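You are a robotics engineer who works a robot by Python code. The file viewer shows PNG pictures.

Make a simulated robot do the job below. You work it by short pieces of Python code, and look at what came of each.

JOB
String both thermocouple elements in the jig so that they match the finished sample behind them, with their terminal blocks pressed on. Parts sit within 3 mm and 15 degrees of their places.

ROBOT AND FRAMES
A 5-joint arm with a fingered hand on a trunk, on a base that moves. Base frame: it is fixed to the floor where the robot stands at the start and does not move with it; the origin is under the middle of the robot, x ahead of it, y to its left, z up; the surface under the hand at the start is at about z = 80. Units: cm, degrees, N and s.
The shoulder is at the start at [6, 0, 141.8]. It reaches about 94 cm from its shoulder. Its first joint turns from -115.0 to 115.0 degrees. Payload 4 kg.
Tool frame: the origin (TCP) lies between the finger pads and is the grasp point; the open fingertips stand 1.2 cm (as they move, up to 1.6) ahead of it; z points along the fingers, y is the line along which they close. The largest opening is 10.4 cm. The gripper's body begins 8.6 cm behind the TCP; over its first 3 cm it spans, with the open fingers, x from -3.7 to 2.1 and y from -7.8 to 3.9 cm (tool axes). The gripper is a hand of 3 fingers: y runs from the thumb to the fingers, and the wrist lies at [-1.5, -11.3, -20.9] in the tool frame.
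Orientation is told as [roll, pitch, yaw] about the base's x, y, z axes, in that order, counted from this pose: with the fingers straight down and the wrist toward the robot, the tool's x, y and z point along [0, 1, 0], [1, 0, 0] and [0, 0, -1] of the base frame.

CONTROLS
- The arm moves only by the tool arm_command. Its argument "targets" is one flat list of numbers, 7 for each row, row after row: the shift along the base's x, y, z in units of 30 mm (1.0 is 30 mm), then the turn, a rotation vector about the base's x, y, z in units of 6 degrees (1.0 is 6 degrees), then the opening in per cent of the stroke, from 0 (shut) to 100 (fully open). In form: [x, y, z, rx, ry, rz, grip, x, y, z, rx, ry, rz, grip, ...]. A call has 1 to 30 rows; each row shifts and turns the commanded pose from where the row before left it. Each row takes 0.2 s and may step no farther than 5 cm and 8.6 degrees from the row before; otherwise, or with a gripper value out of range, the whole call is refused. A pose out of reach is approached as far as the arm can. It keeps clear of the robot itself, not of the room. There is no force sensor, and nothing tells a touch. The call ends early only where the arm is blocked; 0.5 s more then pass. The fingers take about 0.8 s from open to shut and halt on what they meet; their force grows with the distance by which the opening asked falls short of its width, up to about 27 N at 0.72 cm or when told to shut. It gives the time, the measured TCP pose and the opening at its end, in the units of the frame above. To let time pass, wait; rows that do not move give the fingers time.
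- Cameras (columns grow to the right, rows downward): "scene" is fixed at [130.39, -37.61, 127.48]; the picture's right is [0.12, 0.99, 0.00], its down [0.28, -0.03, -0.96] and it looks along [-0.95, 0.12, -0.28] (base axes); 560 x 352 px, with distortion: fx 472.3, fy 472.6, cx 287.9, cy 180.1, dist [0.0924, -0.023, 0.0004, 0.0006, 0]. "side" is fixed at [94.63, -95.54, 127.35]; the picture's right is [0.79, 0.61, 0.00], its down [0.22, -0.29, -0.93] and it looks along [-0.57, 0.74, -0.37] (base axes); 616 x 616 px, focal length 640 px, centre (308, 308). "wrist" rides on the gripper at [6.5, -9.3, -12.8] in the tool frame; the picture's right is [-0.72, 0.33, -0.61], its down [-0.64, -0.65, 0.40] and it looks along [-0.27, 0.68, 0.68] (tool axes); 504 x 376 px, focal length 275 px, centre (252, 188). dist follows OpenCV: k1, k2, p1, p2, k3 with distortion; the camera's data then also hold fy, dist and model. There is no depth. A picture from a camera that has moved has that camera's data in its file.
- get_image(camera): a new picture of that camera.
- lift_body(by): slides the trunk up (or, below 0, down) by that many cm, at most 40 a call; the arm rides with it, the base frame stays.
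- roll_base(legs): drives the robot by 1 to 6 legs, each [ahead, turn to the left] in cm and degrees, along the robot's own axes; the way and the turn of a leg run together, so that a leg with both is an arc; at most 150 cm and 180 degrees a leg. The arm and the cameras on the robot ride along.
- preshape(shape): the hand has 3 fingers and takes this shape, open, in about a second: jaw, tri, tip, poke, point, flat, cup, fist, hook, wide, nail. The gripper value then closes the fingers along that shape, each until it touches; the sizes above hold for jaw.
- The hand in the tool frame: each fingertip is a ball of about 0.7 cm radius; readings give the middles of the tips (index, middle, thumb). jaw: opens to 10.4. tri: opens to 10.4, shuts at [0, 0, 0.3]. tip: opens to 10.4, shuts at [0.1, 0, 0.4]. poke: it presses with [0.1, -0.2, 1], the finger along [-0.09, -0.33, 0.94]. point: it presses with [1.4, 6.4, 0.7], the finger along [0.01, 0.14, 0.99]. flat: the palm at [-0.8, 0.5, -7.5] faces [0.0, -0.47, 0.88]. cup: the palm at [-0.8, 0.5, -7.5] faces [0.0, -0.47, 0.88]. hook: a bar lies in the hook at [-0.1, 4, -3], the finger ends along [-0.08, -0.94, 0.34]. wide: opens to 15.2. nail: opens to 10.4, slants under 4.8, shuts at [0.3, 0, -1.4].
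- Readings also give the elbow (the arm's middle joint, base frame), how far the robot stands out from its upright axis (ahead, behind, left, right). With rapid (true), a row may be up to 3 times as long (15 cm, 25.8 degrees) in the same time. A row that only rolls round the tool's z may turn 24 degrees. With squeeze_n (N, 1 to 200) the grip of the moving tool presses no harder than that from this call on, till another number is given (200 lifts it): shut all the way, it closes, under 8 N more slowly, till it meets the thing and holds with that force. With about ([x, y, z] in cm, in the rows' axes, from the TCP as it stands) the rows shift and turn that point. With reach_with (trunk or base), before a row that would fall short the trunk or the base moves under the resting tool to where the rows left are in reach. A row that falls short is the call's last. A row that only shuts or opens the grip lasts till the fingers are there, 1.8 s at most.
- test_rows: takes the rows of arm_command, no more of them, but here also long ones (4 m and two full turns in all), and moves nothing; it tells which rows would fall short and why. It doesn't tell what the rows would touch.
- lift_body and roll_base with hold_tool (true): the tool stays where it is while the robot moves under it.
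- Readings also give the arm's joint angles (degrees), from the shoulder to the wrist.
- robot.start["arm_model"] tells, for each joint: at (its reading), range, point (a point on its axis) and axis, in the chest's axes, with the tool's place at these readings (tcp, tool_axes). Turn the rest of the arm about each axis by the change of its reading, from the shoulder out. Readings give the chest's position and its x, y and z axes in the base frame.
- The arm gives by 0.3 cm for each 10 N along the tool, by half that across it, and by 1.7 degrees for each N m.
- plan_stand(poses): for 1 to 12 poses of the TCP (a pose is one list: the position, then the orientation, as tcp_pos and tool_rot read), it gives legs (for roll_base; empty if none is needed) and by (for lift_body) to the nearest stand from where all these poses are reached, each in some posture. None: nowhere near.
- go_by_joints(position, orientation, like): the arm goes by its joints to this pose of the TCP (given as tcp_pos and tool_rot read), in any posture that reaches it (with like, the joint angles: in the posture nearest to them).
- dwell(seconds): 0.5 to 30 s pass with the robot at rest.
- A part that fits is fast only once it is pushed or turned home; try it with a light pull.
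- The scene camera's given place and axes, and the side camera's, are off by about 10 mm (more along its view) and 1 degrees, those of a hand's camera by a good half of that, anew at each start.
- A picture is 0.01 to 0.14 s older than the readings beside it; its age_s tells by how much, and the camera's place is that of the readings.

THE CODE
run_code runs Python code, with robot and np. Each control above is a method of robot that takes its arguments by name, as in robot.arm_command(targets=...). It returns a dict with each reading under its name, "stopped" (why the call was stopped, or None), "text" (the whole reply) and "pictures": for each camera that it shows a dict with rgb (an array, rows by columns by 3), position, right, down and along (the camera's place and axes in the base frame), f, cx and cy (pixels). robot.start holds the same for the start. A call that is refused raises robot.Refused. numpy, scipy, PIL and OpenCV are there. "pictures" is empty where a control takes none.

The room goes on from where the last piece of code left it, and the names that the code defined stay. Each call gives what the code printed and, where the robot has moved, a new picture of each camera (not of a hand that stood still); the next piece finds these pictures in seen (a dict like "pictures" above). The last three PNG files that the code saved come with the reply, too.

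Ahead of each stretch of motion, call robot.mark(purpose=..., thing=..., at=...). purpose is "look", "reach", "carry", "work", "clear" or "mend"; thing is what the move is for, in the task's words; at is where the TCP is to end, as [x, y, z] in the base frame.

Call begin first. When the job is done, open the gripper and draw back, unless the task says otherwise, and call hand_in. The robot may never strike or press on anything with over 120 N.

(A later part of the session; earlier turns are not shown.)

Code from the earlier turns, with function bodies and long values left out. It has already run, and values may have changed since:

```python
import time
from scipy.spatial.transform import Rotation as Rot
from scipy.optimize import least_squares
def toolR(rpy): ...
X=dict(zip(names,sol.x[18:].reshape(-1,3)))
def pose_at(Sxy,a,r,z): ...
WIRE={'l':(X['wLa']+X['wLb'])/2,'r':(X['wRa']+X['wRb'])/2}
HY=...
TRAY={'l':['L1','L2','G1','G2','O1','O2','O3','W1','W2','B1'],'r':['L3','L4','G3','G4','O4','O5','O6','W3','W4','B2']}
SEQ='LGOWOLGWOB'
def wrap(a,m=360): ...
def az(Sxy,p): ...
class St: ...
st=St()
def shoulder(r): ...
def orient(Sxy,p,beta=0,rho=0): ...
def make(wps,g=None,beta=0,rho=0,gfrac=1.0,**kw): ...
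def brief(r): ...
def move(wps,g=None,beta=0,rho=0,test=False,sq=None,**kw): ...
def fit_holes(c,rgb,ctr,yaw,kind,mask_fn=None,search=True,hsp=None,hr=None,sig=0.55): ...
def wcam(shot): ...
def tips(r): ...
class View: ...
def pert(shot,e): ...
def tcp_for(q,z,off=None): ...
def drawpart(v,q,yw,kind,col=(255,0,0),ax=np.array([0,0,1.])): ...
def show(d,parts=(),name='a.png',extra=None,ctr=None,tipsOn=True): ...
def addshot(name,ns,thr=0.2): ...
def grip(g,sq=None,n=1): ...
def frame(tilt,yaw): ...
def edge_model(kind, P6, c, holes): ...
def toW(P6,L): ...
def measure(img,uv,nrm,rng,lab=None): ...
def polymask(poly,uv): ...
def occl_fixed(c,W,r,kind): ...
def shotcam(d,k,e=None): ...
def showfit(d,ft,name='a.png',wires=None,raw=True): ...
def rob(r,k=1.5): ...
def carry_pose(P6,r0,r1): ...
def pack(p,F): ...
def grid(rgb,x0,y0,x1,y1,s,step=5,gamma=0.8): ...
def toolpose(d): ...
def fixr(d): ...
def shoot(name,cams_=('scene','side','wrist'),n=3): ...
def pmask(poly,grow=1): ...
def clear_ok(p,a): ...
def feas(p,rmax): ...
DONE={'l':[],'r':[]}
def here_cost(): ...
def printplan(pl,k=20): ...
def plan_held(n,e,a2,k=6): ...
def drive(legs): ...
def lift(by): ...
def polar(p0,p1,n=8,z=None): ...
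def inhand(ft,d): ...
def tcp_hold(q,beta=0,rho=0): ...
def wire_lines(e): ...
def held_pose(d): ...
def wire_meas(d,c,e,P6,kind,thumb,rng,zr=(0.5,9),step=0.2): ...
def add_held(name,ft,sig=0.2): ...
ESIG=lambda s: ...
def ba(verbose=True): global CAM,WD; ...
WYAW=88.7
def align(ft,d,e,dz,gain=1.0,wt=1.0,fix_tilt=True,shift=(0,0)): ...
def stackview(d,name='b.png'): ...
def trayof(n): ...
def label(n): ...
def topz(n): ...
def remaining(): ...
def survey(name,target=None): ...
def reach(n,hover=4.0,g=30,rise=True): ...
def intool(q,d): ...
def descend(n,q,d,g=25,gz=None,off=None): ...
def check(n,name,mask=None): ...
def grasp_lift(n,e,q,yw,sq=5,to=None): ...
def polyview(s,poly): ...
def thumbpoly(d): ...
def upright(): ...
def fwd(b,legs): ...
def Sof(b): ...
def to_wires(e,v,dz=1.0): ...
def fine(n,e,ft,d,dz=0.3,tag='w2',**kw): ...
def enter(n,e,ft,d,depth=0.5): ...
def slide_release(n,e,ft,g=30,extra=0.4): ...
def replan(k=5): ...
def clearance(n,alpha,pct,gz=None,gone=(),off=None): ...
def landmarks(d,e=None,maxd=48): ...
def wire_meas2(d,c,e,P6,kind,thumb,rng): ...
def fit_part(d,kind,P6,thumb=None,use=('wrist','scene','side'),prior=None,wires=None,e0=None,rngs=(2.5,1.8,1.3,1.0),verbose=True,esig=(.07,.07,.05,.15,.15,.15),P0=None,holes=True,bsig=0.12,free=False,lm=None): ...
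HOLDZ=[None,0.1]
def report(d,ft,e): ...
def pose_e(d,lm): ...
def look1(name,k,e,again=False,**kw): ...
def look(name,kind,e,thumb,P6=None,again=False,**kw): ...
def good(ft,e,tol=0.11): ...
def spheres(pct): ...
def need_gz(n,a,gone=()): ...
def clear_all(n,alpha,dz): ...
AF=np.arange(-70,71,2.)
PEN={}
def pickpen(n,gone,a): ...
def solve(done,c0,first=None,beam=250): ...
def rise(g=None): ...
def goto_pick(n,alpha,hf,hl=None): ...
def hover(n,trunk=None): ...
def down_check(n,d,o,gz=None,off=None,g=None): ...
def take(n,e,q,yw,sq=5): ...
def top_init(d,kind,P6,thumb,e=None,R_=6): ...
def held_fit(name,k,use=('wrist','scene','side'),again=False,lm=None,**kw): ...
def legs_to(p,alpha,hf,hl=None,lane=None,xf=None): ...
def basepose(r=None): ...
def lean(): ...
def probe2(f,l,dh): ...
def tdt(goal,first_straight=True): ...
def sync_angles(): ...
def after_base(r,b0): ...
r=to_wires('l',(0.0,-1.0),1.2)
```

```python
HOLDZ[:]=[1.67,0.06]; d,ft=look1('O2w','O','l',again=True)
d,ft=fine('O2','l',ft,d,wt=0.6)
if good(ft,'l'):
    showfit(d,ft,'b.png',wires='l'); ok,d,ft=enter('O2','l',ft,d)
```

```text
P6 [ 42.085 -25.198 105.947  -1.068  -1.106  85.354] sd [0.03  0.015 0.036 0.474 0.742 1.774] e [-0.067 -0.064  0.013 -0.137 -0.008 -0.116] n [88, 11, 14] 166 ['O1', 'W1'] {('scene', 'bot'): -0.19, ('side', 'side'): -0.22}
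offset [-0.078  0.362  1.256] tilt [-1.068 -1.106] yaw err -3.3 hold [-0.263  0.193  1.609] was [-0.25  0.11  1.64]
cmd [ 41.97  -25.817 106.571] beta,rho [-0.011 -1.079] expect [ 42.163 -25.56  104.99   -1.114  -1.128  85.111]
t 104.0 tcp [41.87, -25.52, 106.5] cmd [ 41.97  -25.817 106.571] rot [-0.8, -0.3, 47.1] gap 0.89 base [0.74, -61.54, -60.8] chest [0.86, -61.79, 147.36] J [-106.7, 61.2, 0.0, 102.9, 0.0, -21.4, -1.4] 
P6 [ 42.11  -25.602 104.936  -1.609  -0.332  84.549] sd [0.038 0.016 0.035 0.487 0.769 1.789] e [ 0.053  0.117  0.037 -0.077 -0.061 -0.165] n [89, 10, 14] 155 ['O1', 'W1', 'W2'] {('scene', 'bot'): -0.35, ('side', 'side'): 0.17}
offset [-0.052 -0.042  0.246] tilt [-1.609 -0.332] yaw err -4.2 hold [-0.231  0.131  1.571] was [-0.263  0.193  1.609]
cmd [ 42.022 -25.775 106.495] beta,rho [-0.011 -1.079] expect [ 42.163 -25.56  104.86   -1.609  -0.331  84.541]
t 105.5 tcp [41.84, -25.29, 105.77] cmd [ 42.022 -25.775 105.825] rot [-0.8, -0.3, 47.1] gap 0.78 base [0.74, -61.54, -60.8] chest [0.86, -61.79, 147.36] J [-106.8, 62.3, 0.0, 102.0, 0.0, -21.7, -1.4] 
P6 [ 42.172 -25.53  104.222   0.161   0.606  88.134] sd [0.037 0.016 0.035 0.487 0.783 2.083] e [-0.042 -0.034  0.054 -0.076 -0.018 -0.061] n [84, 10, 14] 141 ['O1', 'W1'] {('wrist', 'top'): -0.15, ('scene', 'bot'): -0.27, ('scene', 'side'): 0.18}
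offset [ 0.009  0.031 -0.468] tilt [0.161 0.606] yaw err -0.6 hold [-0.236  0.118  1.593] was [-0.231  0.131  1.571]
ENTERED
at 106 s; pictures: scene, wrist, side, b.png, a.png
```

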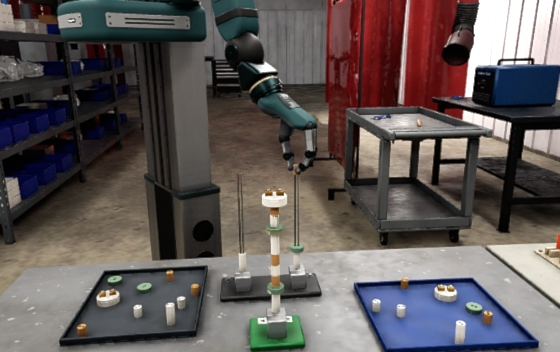

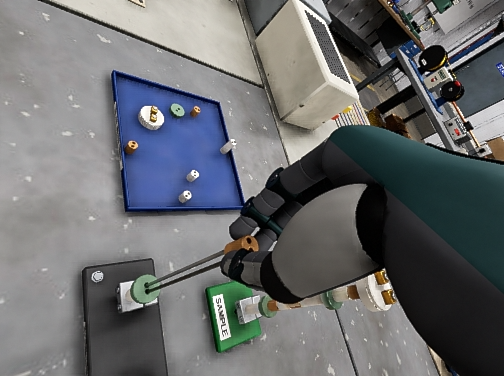

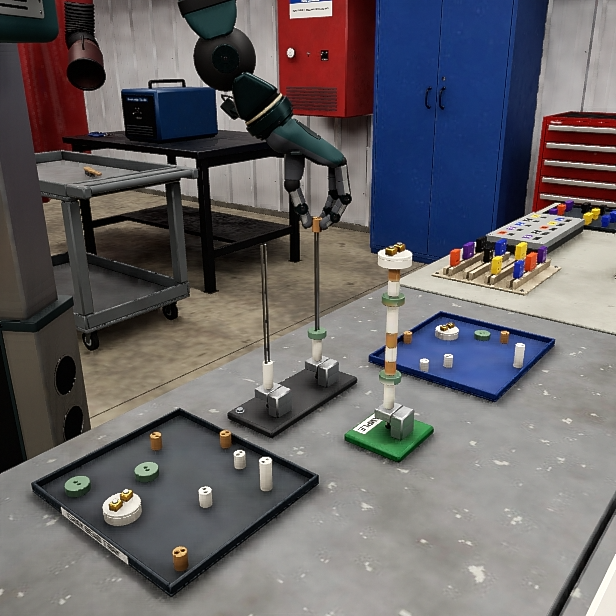

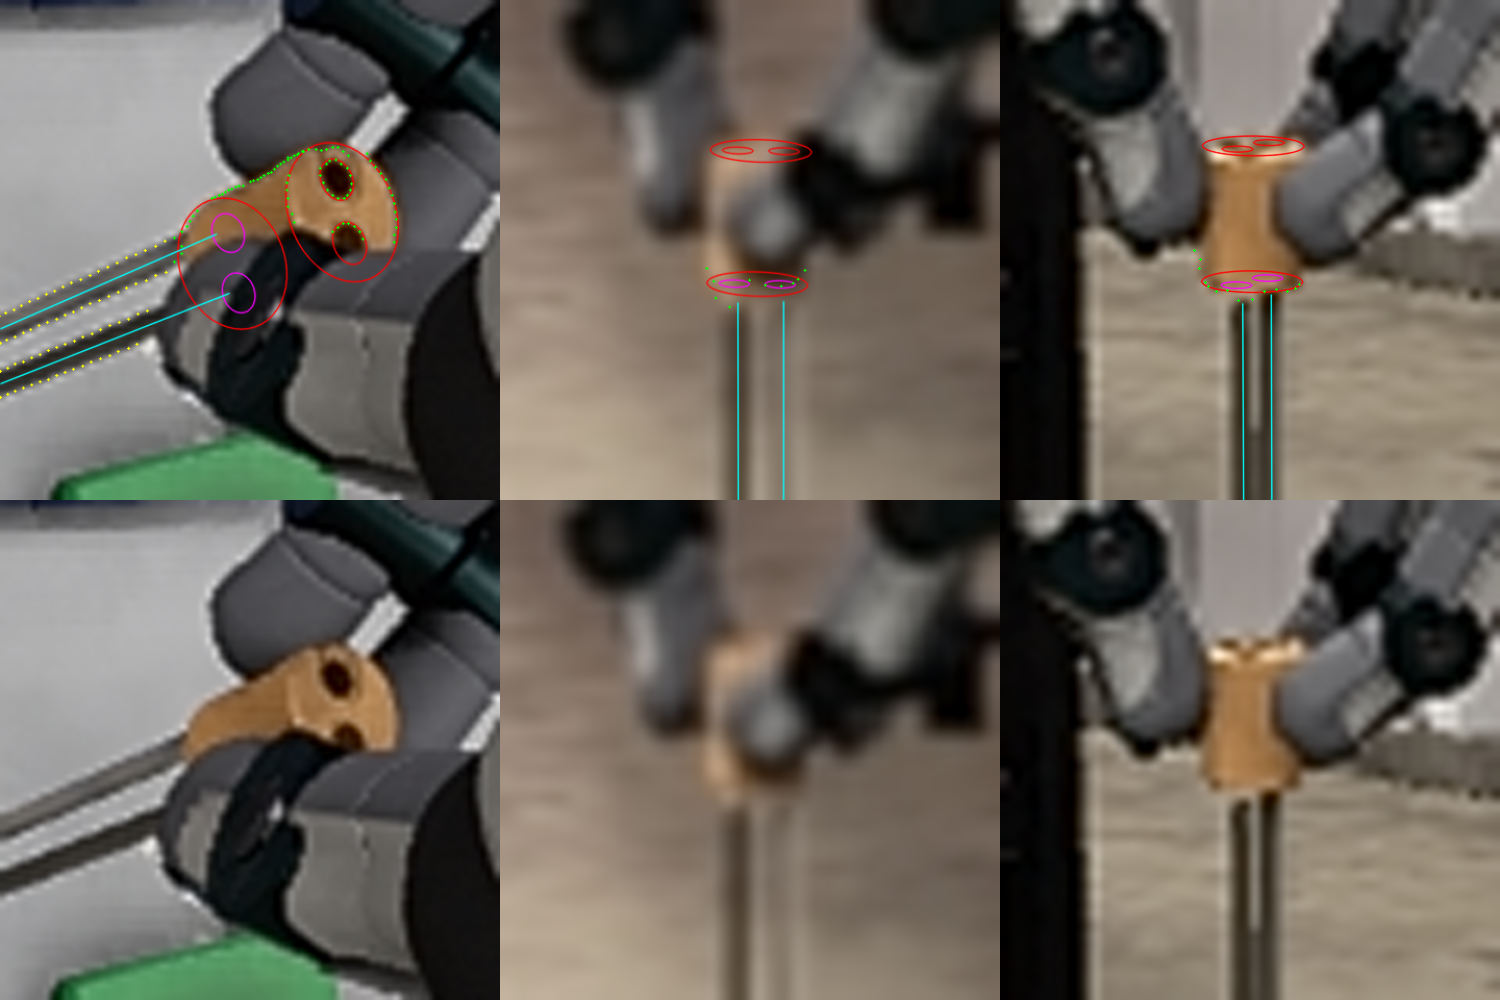

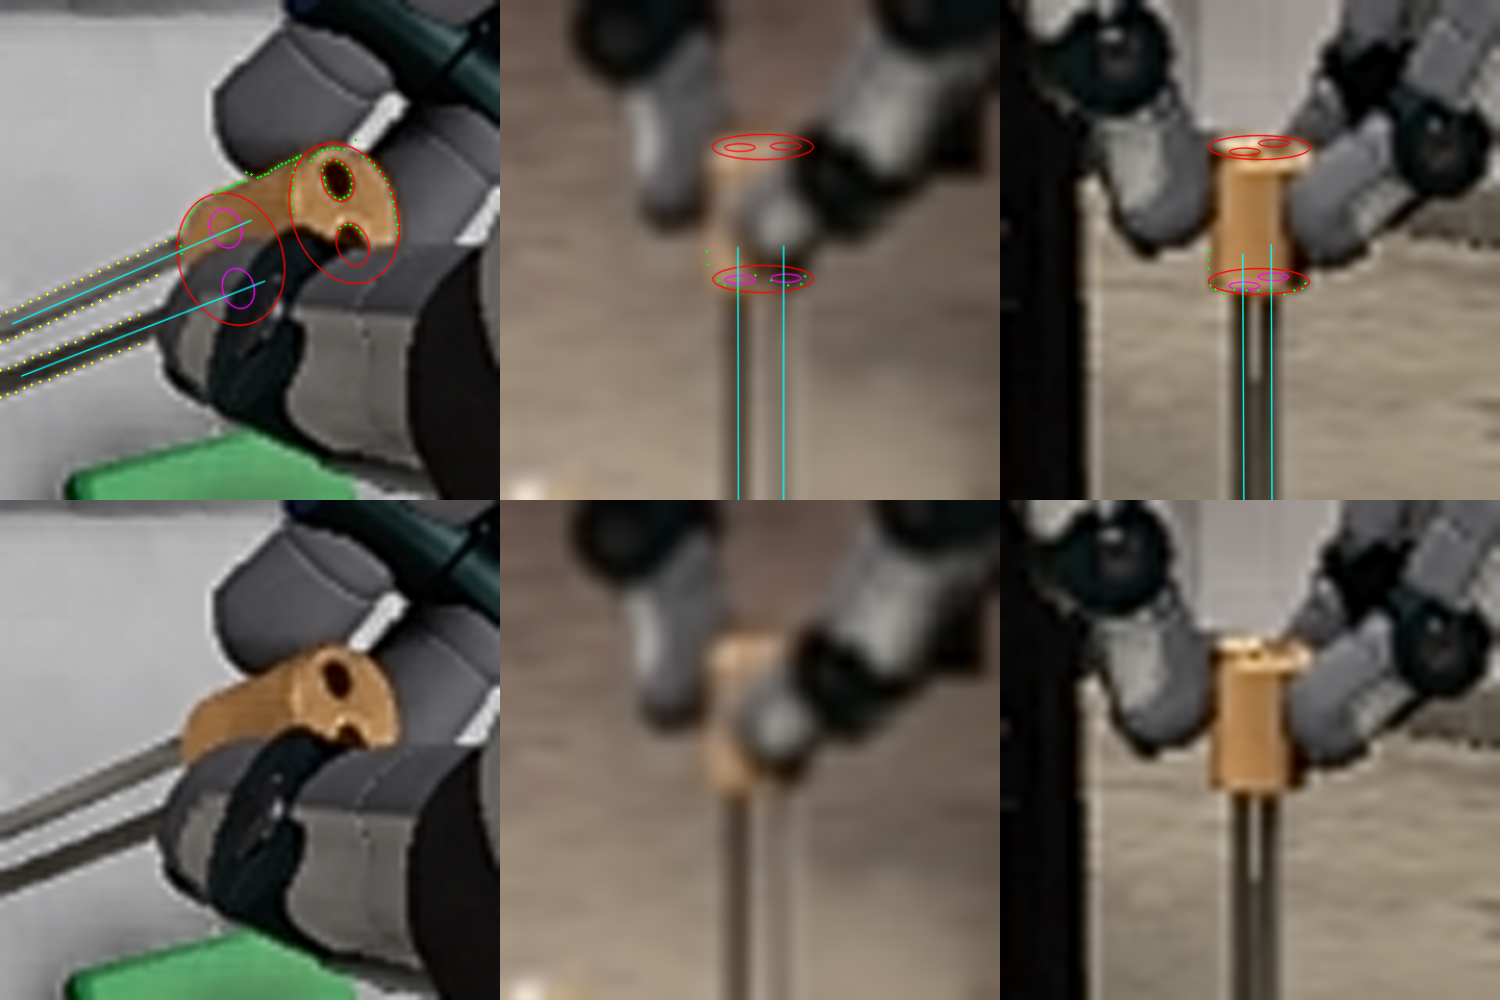

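```python
d=slide_release('O2','l',ft); HOLDZ[0]=None
# stand types: x, heading, lane exit offset in y, extra cost, y range
TY=[(-7,-90,0,0,-62,55)]+[(-7,h,0,1.2+(h+90)/40,-62 if h<-55 else -60,55) for h in (-75,-60,-40,-15,15,45)]+[(0.8,-61,30,1.2,-62,-10),(-2,0,5,3.6,-58,55),(6,-50,23,1.6,-49,-14)]
STD=np.array([(x,y,h,y+dy,c,i) for i,(x,h,dy,c,y0,y1) in enumerate(TY) for y in np.arange(y0,y1+.1,1.0)])
SS=STD[:,:2]+6*np.stack([np.cos(np.radians(STD[:,2])),np.sin(np.radians(STD[:,2]))],1); HH=STD[:,2]
dl=np.abs(STD[:,3][:,None]-STD[:,3][None]); arc=np.abs(STD[:,3]-STD[:,1])/22
CM=dl/22+2.0*(dl>0)+(STD[:,4]+arc)[:,None]+(STD[:,4]+arc)[None]
same=(STD[:,0][:,None]==STD[:,0][None])&(STD[:,1][:,None]==STD[:,1][None]); CM=np.where(same,1.2+np.abs(HH[:,None]-HH[None])/40,CM); np.fill_diagonal(CM,0); CM=CM.astype(np.float32)
def feas(p,rmax):
    a,r=az(SS,p); ok=(r<rmax)&(r>35)&(np.abs(wrap(a-HH))<108)
    if p[2]<90: ok&=clear_ok(p,a)
    return a,np.where(ok,np.maximum(0,r-68)*0.15,1e6)
def spread(c):
    i=np.flatnonzero(c<c.min()+25); return (c[i,None].astype(np.float32)+CM[i]).min(0)
def yawcost(err,k): 
    tol=8 if k=='G' else 4; return np.where(err<tol,np.maximum(err-0.7,0)**2*(3/tol)**2*0.5,1e6)
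PAIR={}
def pairs(n,e,PK,PL):
    key=(n,e,round(HY[n]))
    if key not in PAIR:
        a1,c1=PK[n]; a2,c2=PL[e]; i=np.flatnonzero(c1<1e5); j=np.flatnonzero(c2<1e5)
        yc=yawcost(np.abs(wrap(HY[n]+a2[j][None]-a1[i][:,None]-WYAW,180)),n[0]); ii,jj=np.nonzero(yc<1e5); I,J=i[ii],j[jj]
        M=CM[I,J]+c1[I]+c2[J]+yc[ii,jj]; o=np.argsort(J,kind='stable'); u,s=np.unique(J[o],return_index=True); PAIR[key]=(I[o],J[o],M[o],u,s)
    return PAIR[key]
ASSIGN={e:list(TRAY[e]) for e in 'lr'}
def solve(done,c0,beam=150,first=None):
    PK={n:feas(X[n],75) for e in TRAY for n in TRAY[e]}; PL={e:feas(WIRE[e],76.5) for e in 'lr'}
    layer={(frozenset(done['l']),frozenset(done['r'])):(c0,None)}; hist=[]; CS={}
    for step in range(20-len(done['l'])-len(done['r'])):
        new={}
        for s_,(c,_) in layer.items():
            cs=CS[s_]=spread(c); gone=s_[0]|s_[1]
            for ei,e in enumerate('lr'):
                if len(s_[ei])==10: continue
                for n in ASSIGN[e]:
                    if n in gone or n[0]!=SEQ[len(s_[ei])] or (step==0 and first and n!=first): continue
                    I,J,M,u,s=pairs(n,e,PK,PL)
                    if not len(I): continue
                    c2=np.full(len(STD),1e6); c2[u]=np.minimum.reduceat((cs+pickpen(n,gone,PK[n][0]))[I]+M,s)
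                    if c2.min()>1e5: continue
                    ns=list(s_); ns[ei]=s_[ei]|{n}; ns=tuple(ns)
                    if ns in new: new[ns][1].append((s_,n,e)); new[ns]=(np.minimum(new[ns][0],c2),new[ns][1])
                    else: new[ns]=(c2,[(s_,n,e)])
        if not new: print('stuck at',step,list(layer)[:2]); return 1e6,[]
        keys=sorted(new,key=lambda k:new[k][0].min())[:beam]; hist.append(layer); layer={k:new[k] for k in keys}
    s_=min(layer,key=lambda k:layer[k][0].min()); c=layer[s_][0]; j=c.argmin(); tot=c.min(); out=[]
    for prev in hist[::-1]:
        best=None
        for pst,n,e in layer[s_][1]:
            cs=CS[pst]+pickpen(n,pst[0]|pst[1],PK[n][0]); I,J,M,_,_=pairs(n,e,PK,PL); m=J==j
            if not m.any(): continue
            v=cs[I[m]]+M[m]; k=v.argmin()
            if best is None or v[k]<best[0]: best=(v[k],pst,n,e,I[m][k])
        _,pst,n,e,i=best; a1,a2=PK[n][0][i],PL[e][0][j]
        out.append((n,e,(*STD[i,:3],round(a1)),(*STD[j,:3],round(a2),round(wrap(HY[n]+a2-a1-WYAW,180)))))
        j=(prev[pst][0]+CM[:,i]).argmin(); s_=pst; layer=prev
    return tot,out[::-1]
def here_cost():
    b=basepose(); c0=np.full(len(STD),1e6); c0[np.argmin(np.abs(STD[:,:3]-b)@[1,1,.2])]=0; return c0
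PEN['O3']['G2']=np.minimum(PEN['O3']['G2'],2.0)
def g4pen(a):
    return next((i*1.5 for i,(pc,ox) in enumerate([(34,-.27),(32,-.45),(31,-.6)]) if clearance('G4',a,pc,off=np.array([ox,0.05])).get('rim',1)>0.05),1e6)
PEN['G4']['rim']=np.array([g4pen(a) for a in AF]); print(dict(zip(AF[12:25],PEN['G4']['rim'][12:25])))
t=time.time(); tot,pl=solve(DONE,here_cost()); print('own trays',tot,time.time()-t); printplan(pl)
ASSIGN['l'].append('G4'); ASSIGN['r'].append('G2')
t=time.time(); tot,pl=solve(DONE,here_cost(),beam=400); print('discs free',tot,time.time()-t); printplan(pl)
```

```text
t 106.7 tcp [41.93, -25.5, 104.07] cmd [ 42.017 -25.793 103.993] rot [-0.8, -0.3, 47.1] gap 0.76 base [0.74, -61.54, -60.8] chest [0.85, -61.79, 147.36] J [-106.8, 65.1, 0.0, 100.3, 0.0, -22.7, -1.4] 
t 108.0 tcp [41.95, -25.49, 104.04] cmd [ 42.017 -25.793 103.993] rot [-0.8, -0.3, 47.1] gap 3.15 base [0.74, -61.54, -60.8] chest [0.87, -61.79, 147.36] J [-106.8, 65.1, 0.0, 100.3, 0.0, -22.7, -1.4] 
[[0.56, 2.34, 0.39], [-1.08, 2.38, 0.5], [-0.05, -2.47, 0.33]]
{'l': 91.15, 'r': 88.25}
{np.float64(-46.0): np.float64(1000000.0), np.float64(-44.0): np.float64(1000000.0), np.float64(-42.0): np.float64(1000000.0), np.float64(-40.0): np.float64(1000000.0), np.float64(-38.0): np.float64(1000000.0), np.float64(-36.0): np.float64(1000000.0), np.float64(-34.0): np.float64(3.0), np.float64(-32.0): np.float64(3.0), np.float64(-30.0): np.float64(1.5), np.float64(-28.0): np.float64(1.5), np.float64(-26.0): np.float64(0.0), np.float64(-24.0): np.float64(0.0), np.float64(-22.0): np.float64(0.0)}
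stuck at 12 [(frozenset({'L1', 'B1', 'W2', 'W1', 'L2', 'G2', 'O1', 'G1', 'O2', 'O3'}), frozenset({'W3', 'O6', 'L4', 'O5', 'L3', 'G3'})), (frozenset({'L1', 'B1', 'W2', 'W1', 'L2', 'G2', 'O1', 'G1', 'O2', 'O3'}), frozenset({'O6', 'L4', 'O5', 'L3', 'W4', 'G3'}))]
own trays 1000000.0 0.4991788864135742
discs free 117.76815976477984 1.0334928035736084
W2 l [-7.0, 6.0, -90.0, -9.0] [0.8, -24.0, -61.0, 3.0, -1.0]
O3 l [0.8, -24.0, -61.0, 31.0] [-7.0, 20.0, -90.0, -40.0, -1.0]
G2 r [-7.0, 20.0, -90.0, -9.0] [0.8, -62.0, -61.0, 37.0, -4.0]
O4 r [0.8, -62.0, -61.0, 23.0] [-2.0, 29.0, 0.0, -61.0, 3.0]
L2 l [-2.0, 29.0, 0.0, -28.0] [0.8, -62.0, -61.0, 46.0, -1.0]
W3 r [0.8, -62.0, -61.0, 22.0] [-7.0, -40.0, -90.0, 9.0, -1.0]
O5 r [-7.0, -40.0, -90.0, -2.0] [-7.0, -36.0, -90.0, 5.0, 1.0]
L3 r [-7.0, -54.0, -90.0, 8.0] [-7.0, -44.0, -90.0, 14.0, 0.0]
G4 l [-7.0, -29.0, -90.0, -35.0] [0.8, -62.0, -61.0, 46.0, -6.0]
G3 r [0.8, -62.0, -61.0, 15.0] [-7.0, 29.0, -60.0, -54.0, 6.0]
W1 l [-7.0, -6.0, -90.0, -2.0] [0.8, -61.0, -61.0, 45.0, 0.0]
W4 r [0.8, -61.0, -61.0, 11.0] [-7.0, 13.0, -90.0, -43.0, 1.0]
O1 l [-7.0, 13.0, -90.0, -13.0] [-7.0, -29.0, -90.0, 9.0, -1.0]
O6 r [-7.0, -29.0, -90.0, -26.0] [-7.0, -29.0, -90.0, -4.0, 1.0]
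B2 r [-7.0, -29.0, -90.0, -30.0] [-7.0, 11.0, -90.0, -42.0, 1.0]
B1 l [-7.0, 11.0, -90.0, -4.0] [-7.0, -27.0, -90.0, 7.0, -1.0]
at 108 s; pictures: scene, wrist, side, b.png
```

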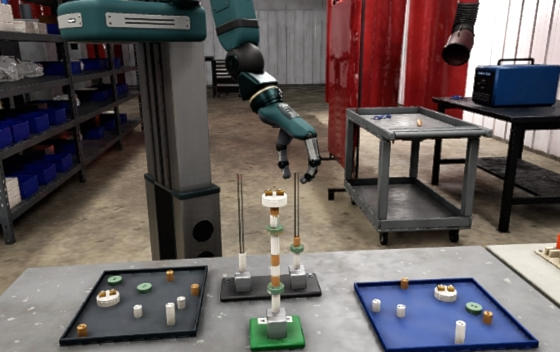

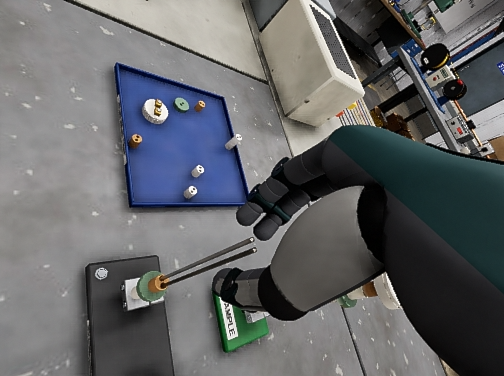

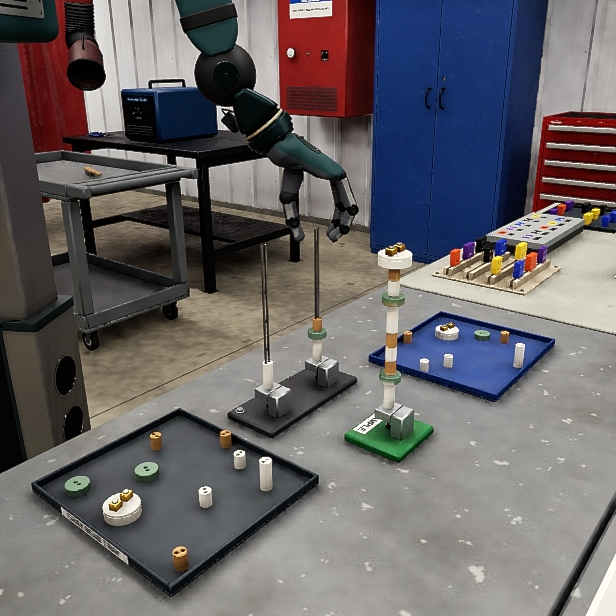

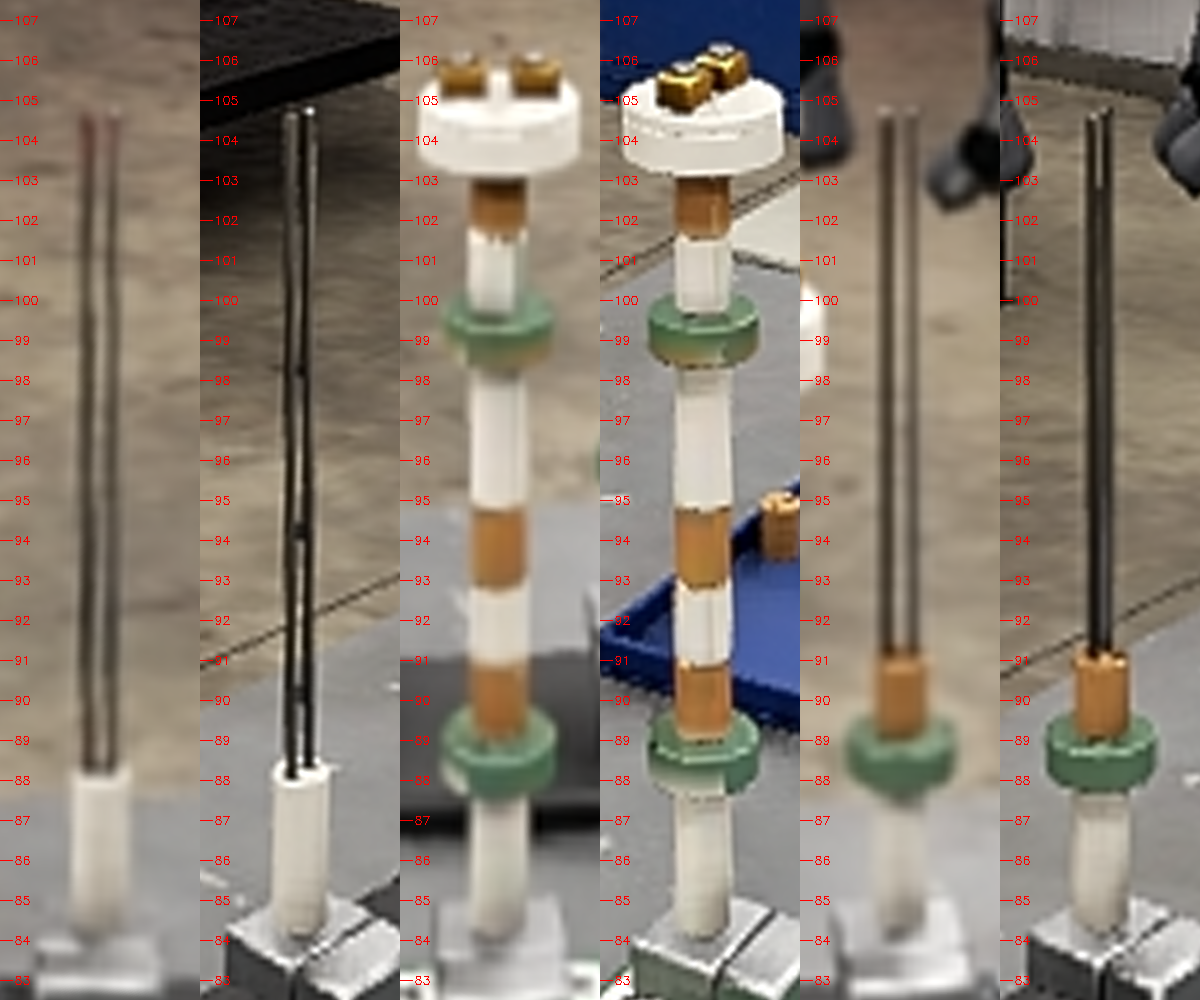

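```python
tot,pl=solve(DONE,here_cost(),beam=600,first='G3'); print(tot); printplan(pl)
```

```text
124.47154102518088
G3 r [0.8, -62.0, -61.0, 15.0] [-7.0, 29.0, -40.0, -55.0, 4.0]
W2 l [-7.0, 29.0, -40.0, -31.0] [-7.0, -5.0, -90.0, -18.0, 0.0]
O1 l [-7.0, 10.0, -90.0, -10.0] [-7.0, -32.0, -90.0, 13.0, 0.0]
O4 r [0.8, -62.0, -61.0, 23.0] [-2.0, 29.0, 0.0, -61.0, 3.0]
L2 l [-2.0, 29.0, 0.0, -28.0] [0.8, -60.0, -61.0, 44.0, -2.0]
G4 l [-7.0, -30.0, -90.0, -34.0] [0.8, -62.0, -61.0, 46.0, -7.0]
W3 r [0.8, -62.0, -61.0, 22.0] [-7.0, -40.0, -90.0, 9.0, -1.0]
O5 r [-7.0, -40.0, -90.0, -2.0] [-7.0, -36.0, -90.0, 5.0, 1.0]
L3 r [-7.0, -54.0, -90.0, 8.0] [-7.0, -44.0, -90.0, 14.0, 0.0]
W1 l [-7.0, -3.0, -90.0, -4.0] [0.8, -56.0, -61.0, 41.0, -1.0]
O3 l [-7.0, -26.0, -75.0, 29.0] [-7.0, 22.0, -90.0, -42.0, 0.0]
G2 r [-7.0, 22.0, -90.0, -11.0] [0.8, -62.0, -61.0, 37.0, -2.0]
W4 r [0.8, -62.0, -61.0, 12.0] [-7.0, 11.0, -90.0, -42.0, 1.0]
B1 l [-7.0, 11.0, -90.0, -4.0] [-7.0, -28.0, -90.0, 8.0, 0.0]
O6 r [-7.0, -28.0, -90.0, -27.0] [-7.0, -28.0, -90.0, -5.0, 1.0]
B2 r [-7.0, -28.0, -90.0, -31.0] [-7.0, 12.0, -90.0, -42.0, 1.0]
at 108 s; pictures: none, as the robot has not moved
```

```python
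_move=move
def move(wps,g=None,beta=0,rho=0,test=False,sq=None,**kw):
    rows,p,_=make(wps,g,beta,rho,**kw)
    if np.abs(rows[:,:3]).sum()>1:
        t_=robot.test_rows(targets=[float(v) for v in rows.ravel()])['text']
        if not t_.startswith('every row'): raise RuntimeError('dry run: '+t_)
    return _move(wps,g=g,beta=beta,rho=rho,test=test,sq=sq,**kw)
def route(p,alpha,xf=-7,hf=-90):
    for k in range(30):
        import io,contextlib
        with contextlib.redirect_stdout(io.StringIO()): L=legs_to(p,alpha,hf,-90,xf=None if xf==-7 else xf)
        if fwd(basepose(),L)[1]>=-62.1: break
        alpha-=0.3
    L=legs_to(p,alpha,hf,-90,xf=None if xf==-7 else xf)
    b=basepose()
    for a,t in L:
        for s in np.linspace(0,1,12):
            q=fwd(b,[[a*s,t*s]]); assert q[1]>-62.5
            for leg in ((30,-75.5),(30,13.1),(30,18),(31,28)): assert np.hypot(q[0]-leg[0],q[1]-leg[1])>31.2,(q,leg)
        b=fwd(b,[[a,t]])
    return [l for l in L if abs(l[0])>0.3 or abs(l[1])>0.5]
def goto_pick(n,alpha,xf=-7,hf=-90):
    rise(); robot.mark(purpose='reach',thing=label(n),at=[float(X[n][0]),float(X[n][1]),float(topz(n))])
    drive(route(X[n],alpha,xf,hf))
def plan_held(n,e,a2,k=4):
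    a,c=feas(WIRE[e],76.5); c0=spread(here_cost())+c+yawcost(np.abs(a-a2),n[0]); dn={x:list(DONE[x]) for x in 'lr'}; dn[e].append(n); out=[]
    for ti in range(len(TY)):
        m=np.flatnonzero(STD[:,5]==ti); i=m[c0[m].argmin()]
        if c0[i]<1e5 and c0[i]<c0.min()+6:
            cc=np.full(len(STD),1e6); cc[i]=c0[i]
            tot,pl=solve(dn,cc,beam=200) if len(dn['l'])+len(dn['r'])<20 else (c0[i],[])
            out.append((tot,STD[i,:3],a[i],pl))
    out.sort(key=lambda t:t[0]); print([(round(float(t[0]),1),t[1].tolist(),round(float(t[2]),1)) for t in out[:4]]); printplan(out[0][3],k); return out[0]
def replan(k=4):
    tot,pl=solve(DONE,here_cost(),beam=400); print(round(tot,1)); printplan(pl,k); return pl
goto_pick('W2',-9); d,o=hover('W2',trunk=126)
ok,d,q,yw=down_check('W2',d,o)
if ok:
    d,ft,a2=take('W2','l',q,yw); v,a2=upright(); print(v,a2); best=plan_held('W2','l',a2)
```

```text
t 108.9 tcp [42.0, -25.52, 108.53] cmd [ 42.017 -25.793 108.5  ] rot [0.0, -0.5, 45.8] gap 3.0 base [0.74, -61.54, -60.8] chest [0.86, -61.79, 147.36] J [-106.6, 58.1, 0.0, 104.8, 0.0, -20.3, 0.0] 
legs [[-31.5, -29.1], [-37.8, 0.0]] end [ -7.05    6.138 -89.956] bearing -9.0 r 63.0 j1 -80.9
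t 113.3 tcp [46.61, 17.74, 108.34] cmd [ 46.61  17.74 108.34] rot [-0.2, 0.0, 16.7] gap 3.0 base [-6.84, 6.11, -90.2] chest [-6.87, 6.18, 147.55] J [-106.6, 58.2, 0.0, 104.4, 0.0, -19.6, -0.1] 
base [ -6.914   6.091 -89.989] lean [0.017 0.034]
beta,rho [ 0.    -0.147] rest [0.107 0.032 0.078]
t 115.5 tcp [55.61, -8.1, 109.43] cmd [ 55.53   -8.036 109.299] rot [0.1, 0.2, -9.0] gap 2.76 base [-6.84, 6.1, -90.3] chest [-6.94, 6.08, 147.38] J [-81.2, 62.3, 0.0, 89.8, 0.0, -8.9, 0.1] 
t 118.7 tcp [55.68, -8.12, 87.88] cmd [55.68 -8.12 87.88] rot [0.1, 0.2, -8.9] gap 2.76 base [-6.84, 6.1, -90.3] chest [-6.76, 6.11, 126.01] J [-81.2, 62.5, 0.0, 89.6, 0.0, -8.9, 0.1] 
base [ -6.798   6.11  -90.063] lean [0.017 0.   ]
beta,rho [-0.2    0.077] rest [-0.053  0.008 -0.038]
{'L2': ([-0.16, -0.06], 16.9, 0.07), 'O3': ([-0.14, -0.08], 160.2, 0.05), 'W1': ([-0.09, -0.03], 41.6, 0.09), 'W2': ([-0.11, -0.04], 77.0, 0.06)}
clearance {'W1': 2.98, 'rim': 3.61, 'L2': 5.94}
t 120.2 tcp [55.54, -8.14, 82.27] cmd [55.54  -8.073 82.187] rot [0.1, -0.4, -8.9] gap 2.17 base [-6.84, 6.1, -90.3] chest [-6.76, 6.11, 126.01] J [-81.2, 70.6, 0.0, 84.8, 0.0, -12.7, 0.1] 
part in tool [-0.28  -0.07  -0.161] yaw 76.7 err 0.06
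hold before closing [-0.281 -0.079  1.739]
t 121.3 tcp [55.5, -8.14, 82.28] cmd [55.54  -8.073 82.187] rot [0.1, -0.4, -8.9] gap 0.61 base [-6.84, 6.1, -90.3] chest [-6.76, 6.11, 126.0] J [-81.2, 70.6, 0.0, 84.8, 0.0, -12.7, 0.1] 
[[0.58, 0.73, 0.48], [-1.05, 0.99, 0.35], [-0.02, -1.26, 0.31]]
t 123.8 tcp [55.51, -8.05, 109.2] cmd [ 55.54   -8.073 109.239] rot [0.1, -0.4, -8.9] gap 0.43 base [-6.84, 6.1, -90.3] chest [-6.76, 6.11, 126.01] J [-81.2, 35.7, 0.0, 97.0, 0.0, 10.0, 0.1] 
top shift [ 0.04 -0.15  0.  ] dyaw 0 score 985
P6 [ 55.425  -8.527 107.449  -1.763  -1.718  80.944] sd [0.046 0.053 0.034 0.764 0.957 2.187] e [-0.007  0.009  0.04  -0.129  0.115 -0.043] n [70, 8, 14] None ['L2', 'O3', 'W1'] {}
hold [-0.493 -0.006  1.738] tilt [-1.763 -1.718] yaw change in grip 4.3 needed bearing -1.2
[-1.581  2.292] 0.7740610208890928
[(112.3, [0.8, -24.0, -61.0], 3.3), (116.3, [-7.0, -21.0, -90.0], -0.1), (116.4, [-7.0, -21.0, -75.0], -0.3), (116.9, [-7.0, -22.0, -60.0], 0.2)]
O3 l [0.8, -24.0, -61.0, 31.0] [-7.0, 20.0, -90.0, -40.0, -1.0]
G2 r [-7.0, 20.0, -90.0, -9.0] [0.8, -62.0, -61.0, 37.0, -4.0]
O4 r [0.8, -62.0, -61.0, 23.0] [-2.0, 29.0, 0.0, -61.0, 3.0]
L2 l [-2.0, 29.0, 0.0, -28.0] [0.8, -62.0, -61.0, 46.0, 0.0]
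at 124 s; pictures: scene, wrist, side, b.png, a.png
```

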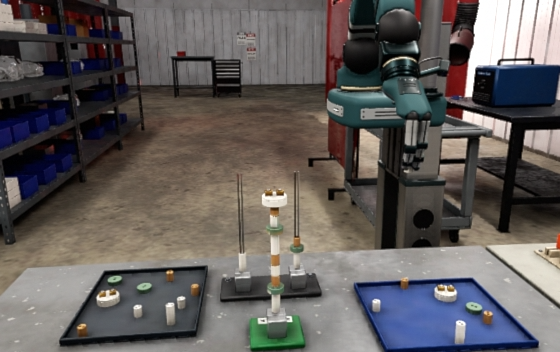

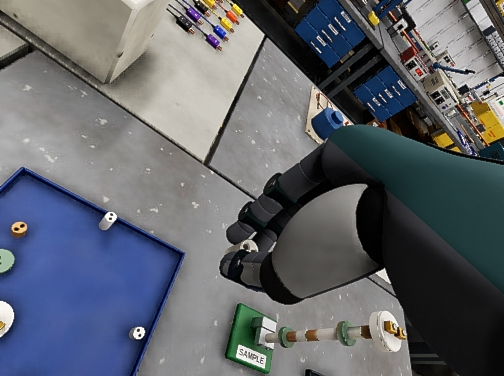

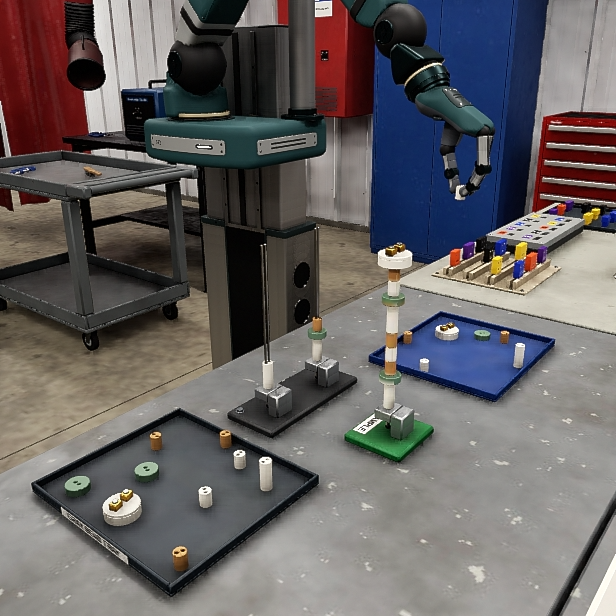

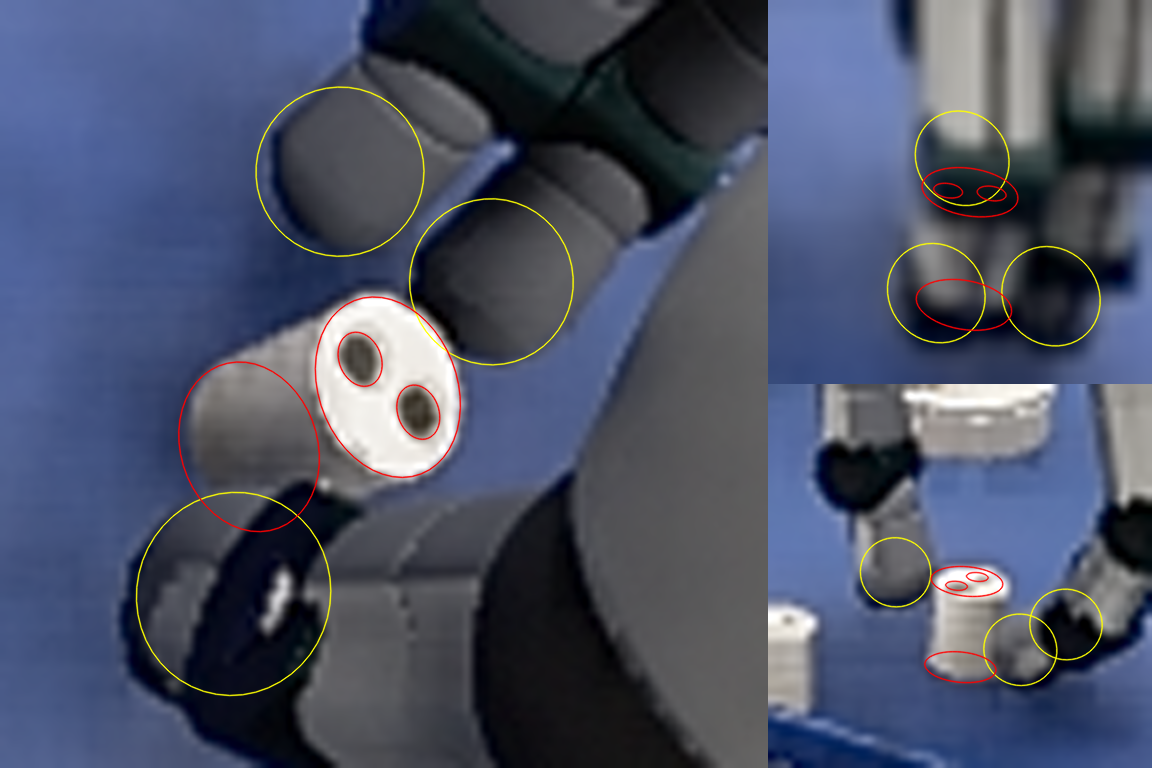

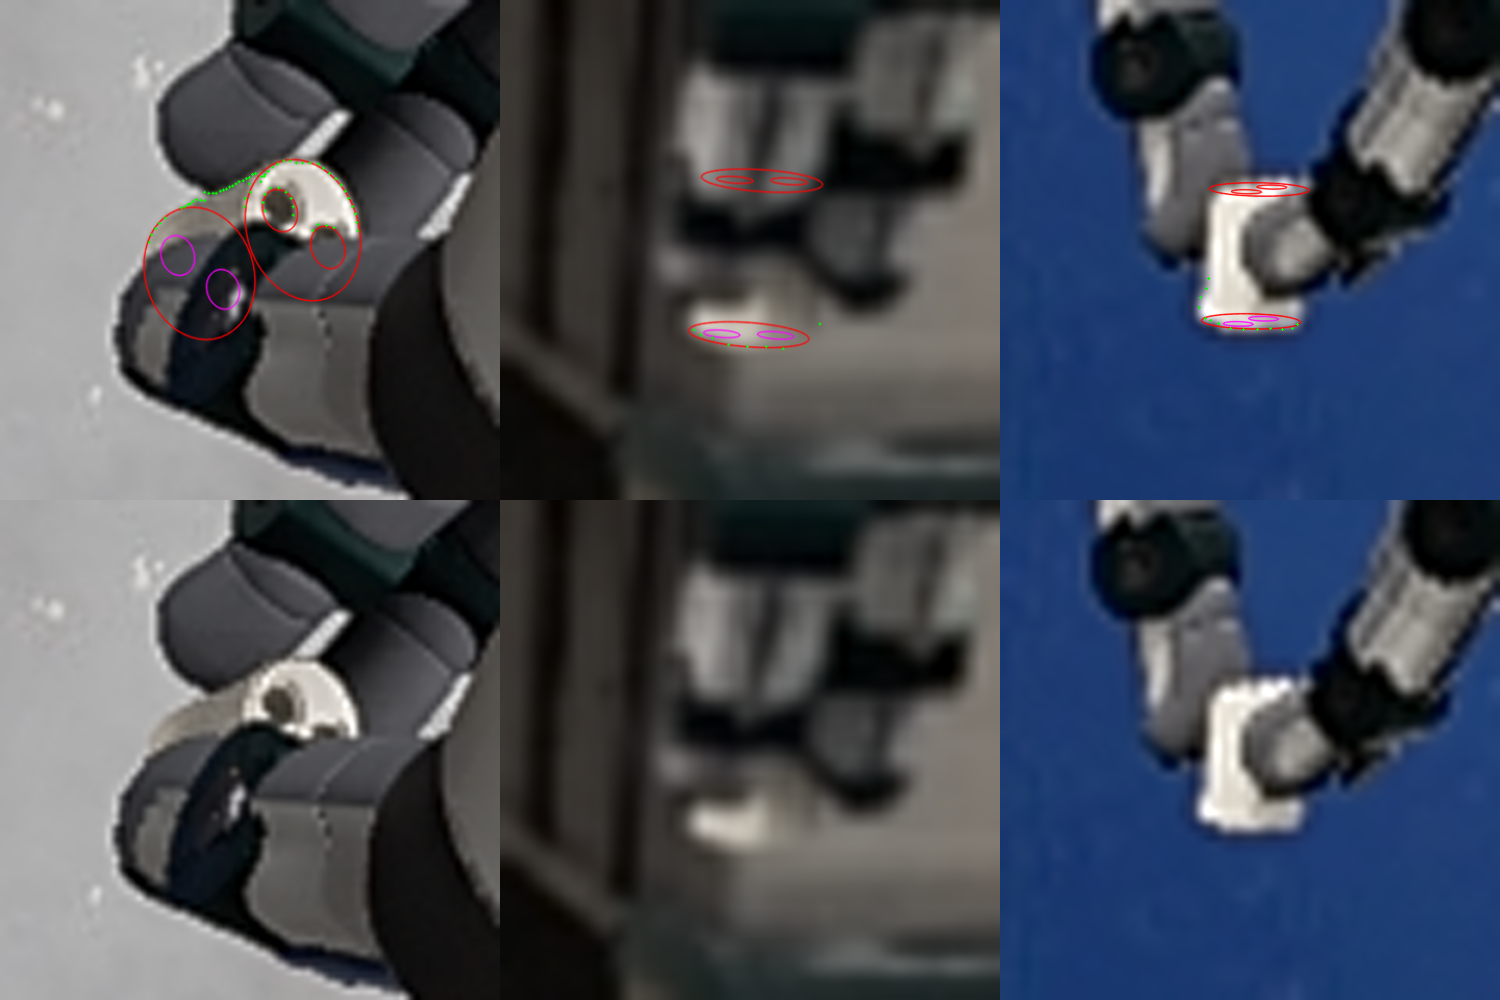

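```python
def place(n,e,alpha,v,xf=-7,hf=-90,go=True,wt=0.6):
    if go: drive(route(WIRE[e],alpha,xf,hf))
    HOLDZ[:]=[st.hold[0][2],0.08]
    to_wires(e,v,1.1); d,ft=look1(n+'w',n[0],e)
    if np.linalg.norm(ft['P6'][:2]-WIRE[e][:2])>0.8 or abs(wrap(ft['P6'][5]-WYAW,180))>(10 if n[0]=='G' else 6.5): return False,d,ft
    d,ft=fine(n,e,ft,d,wt=wt if n[0]!='G' else 0.25)
    return True,d,ft
def good(ft,e,tol=0.11):
    g_=ft['kind']=='G'
    return np.linalg.norm(ft['P6'][:2]-WIRE[e][:2])<tol and abs(wrap(ft['P6'][5]-WYAW,180))<(7 if g_ else 5) and np.abs(ft['P6'][3:5]).max()<(3.5 if g_ else 2.5)
ok,d,ft=place('W2','l',2.7,(-1.2,2.0),0.8,-61)
if ok and good(ft,'l'):
    showfit(d,ft,'c.png',wires='l',raw=False); ok,d,ft=enter('W2','l',ft,d)
    if ok: d=slide_release('W2','l',ft); pl=replan()
```

```text
legs [[0.3, 0.1], [30.7, 29.0]] end [  0.813 -23.591 -60.963] bearing 2.6 r 38.6 j1 -63.6
t 125.9 tcp [62.01, -5.66, 109.13] cmd [ 62.01  -5.66 109.13] rot [0.0, -0.3, 20.0] gap 0.43 base [0.54, -23.26, -61.1] chest [0.63, -23.23, 126.04] J [-81.1, 35.7, 0.0, 97.2, 0.0, 9.8, 0.0] 
base [  0.63  -23.293 -61.033] lean [0.    0.029]
beta,rho [ 0.3  -0.04] rest [-0.023 -0.008 -0.017]
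t 128.4 tcp [42.22, -25.03, 107.54] cmd [ 42.198 -25.102 107.538] rot [1.2, 1.3, 1.1] gap 0.35 base [0.54, -23.26, -61.1] chest [0.65, -23.27, 126.04] J [-63.8, 8.9, 0.0, 145.3, 0.0, -9.9, 2.0] 
bearing (np.float64(2.7781373813260424), np.float64(38.80966984454913))
P6 [ 42.19  -25.523 105.782  -0.563   0.273  88.342] sd [0.043 0.029 0.033 0.641 1.027 3.654] e [ 0.139 -0.047 -0.025 -0.083  0.08   0.018] n [62, 9, 18] 184 ['L2', 'O3', 'W1'] {}
offset [0.027 0.037 1.091] tilt [-0.563  0.273] yaw err -0.4 hold [-0.508 -0.017  1.73 ] was [-0.493 -0.006  1.738]
cmd [ 42.166 -25.144 106.748] beta,rho [-0.956  2.246] expect [ 42.163 -25.56  104.99   -0.408   0.038  88.06 ]
t 129.3 tcp [42.15, -25.14, 106.8] cmd [ 42.166 -25.144 106.748] rot [1.2, 1.3, 1.1] gap 0.35 base [0.54, -23.26, -61.1] chest [0.64, -23.28, 126.04] J [-63.7, 10.3, 0.0, 145.5, 0.0, -11.5, 2.0] 
P6 [ 42.085 -25.578 105.073  -1.269   0.775  86.809] sd [0.045 0.031 0.033 0.64  1.043 3.435] e [ 0.082  0.005 -0.006 -0.05   0.096  0.004] n [61, 7, 15] 167 ['L2', 'O3', 'W1', 'W4'] {}
offset [-0.078 -0.018  0.383] tilt [-1.269  0.775] yaw err -1.9 hold [-0.507 -0.069  1.682] was [-0.508 -0.017  1.73 ]
cmd [ 42.244 -25.125 106.535] beta,rho [-0.956  2.246] expect [ 42.163 -25.56  104.86   -1.269   0.775  86.831]
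t 130.8 tcp [42.26, -25.11, 105.88] cmd [ 42.244 -25.125 105.865] rot [1.1, 1.4, 1.1] gap 0.35 base [0.54, -23.26, -61.1] chest [0.6, -23.21, 126.09] J [-63.8, 12.2, 0.0, 145.3, 0.0, -13.3, 2.0] 
P6 [ 42.229 -25.608 104.2    -3.392   0.181  83.941] sd [0.045 0.032 0.033 0.685 1.046 3.344] e [ 0.084  0.076  0.046 -0.057  0.086 -0.014] n [60, 7, 13] 154 ['L2', 'O3', 'W1', 'W4'] {('side', 'bot'): -0.2}
offset [ 0.066 -0.048 -0.49 ] tilt [-3.392  0.181] yaw err -4.8 hold [-0.559 -0.064  1.688] was [-0.507 -0.069  1.682]
ENTERED
t 132.1 tcp [42.15, -25.13, 104.15] cmd [ 42.204 -25.097 104.054] rot [1.1, 1.4, 1.1] gap 0.48 base [0.54, -23.26, -61.1] chest [0.58, -23.23, 126.09] J [-63.8, 15.8, 0.0, 145.3, 0.0, -16.9, 2.1] 
t 133.3 tcp [42.25, -24.92, 104.14] cmd [ 42.204 -25.097 104.054] rot [1.2, 1.2, 1.0] gap 3.03 base [0.54, -23.26, -61.1] chest [0.6, -23.2, 126.09] J [-63.9, 15.8, 0.0, 145.4, 0.0, -17.0, 2.1] 
[[0.62, 2.33, 0.46], [-1.03, 2.36, 0.41], [-0.03, -2.38, 0.31]]
{'l': 93.05000000000001, 'r': 88.25}
108.5
O3 l [0.8, -23.0, -61.0, 30.0] [-7.0, 21.0, -90.0, -41.0, -1.0]
G2 r [-7.0, 21.0, -90.0, -10.0] [0.8, -62.0, -61.0, 37.0, -3.0]
O4 r [0.8, -62.0, -61.0, 23.0] [-2.0, 29.0, 0.0, -61.0, 3.0]
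L2 l [-2.0, 29.0, 0.0, -28.0] [0.8, -62.0, -61.0, 46.0, 0.0]
at 133 s; pictures: scene, wrist, side, c.png, a.png, b.png
```

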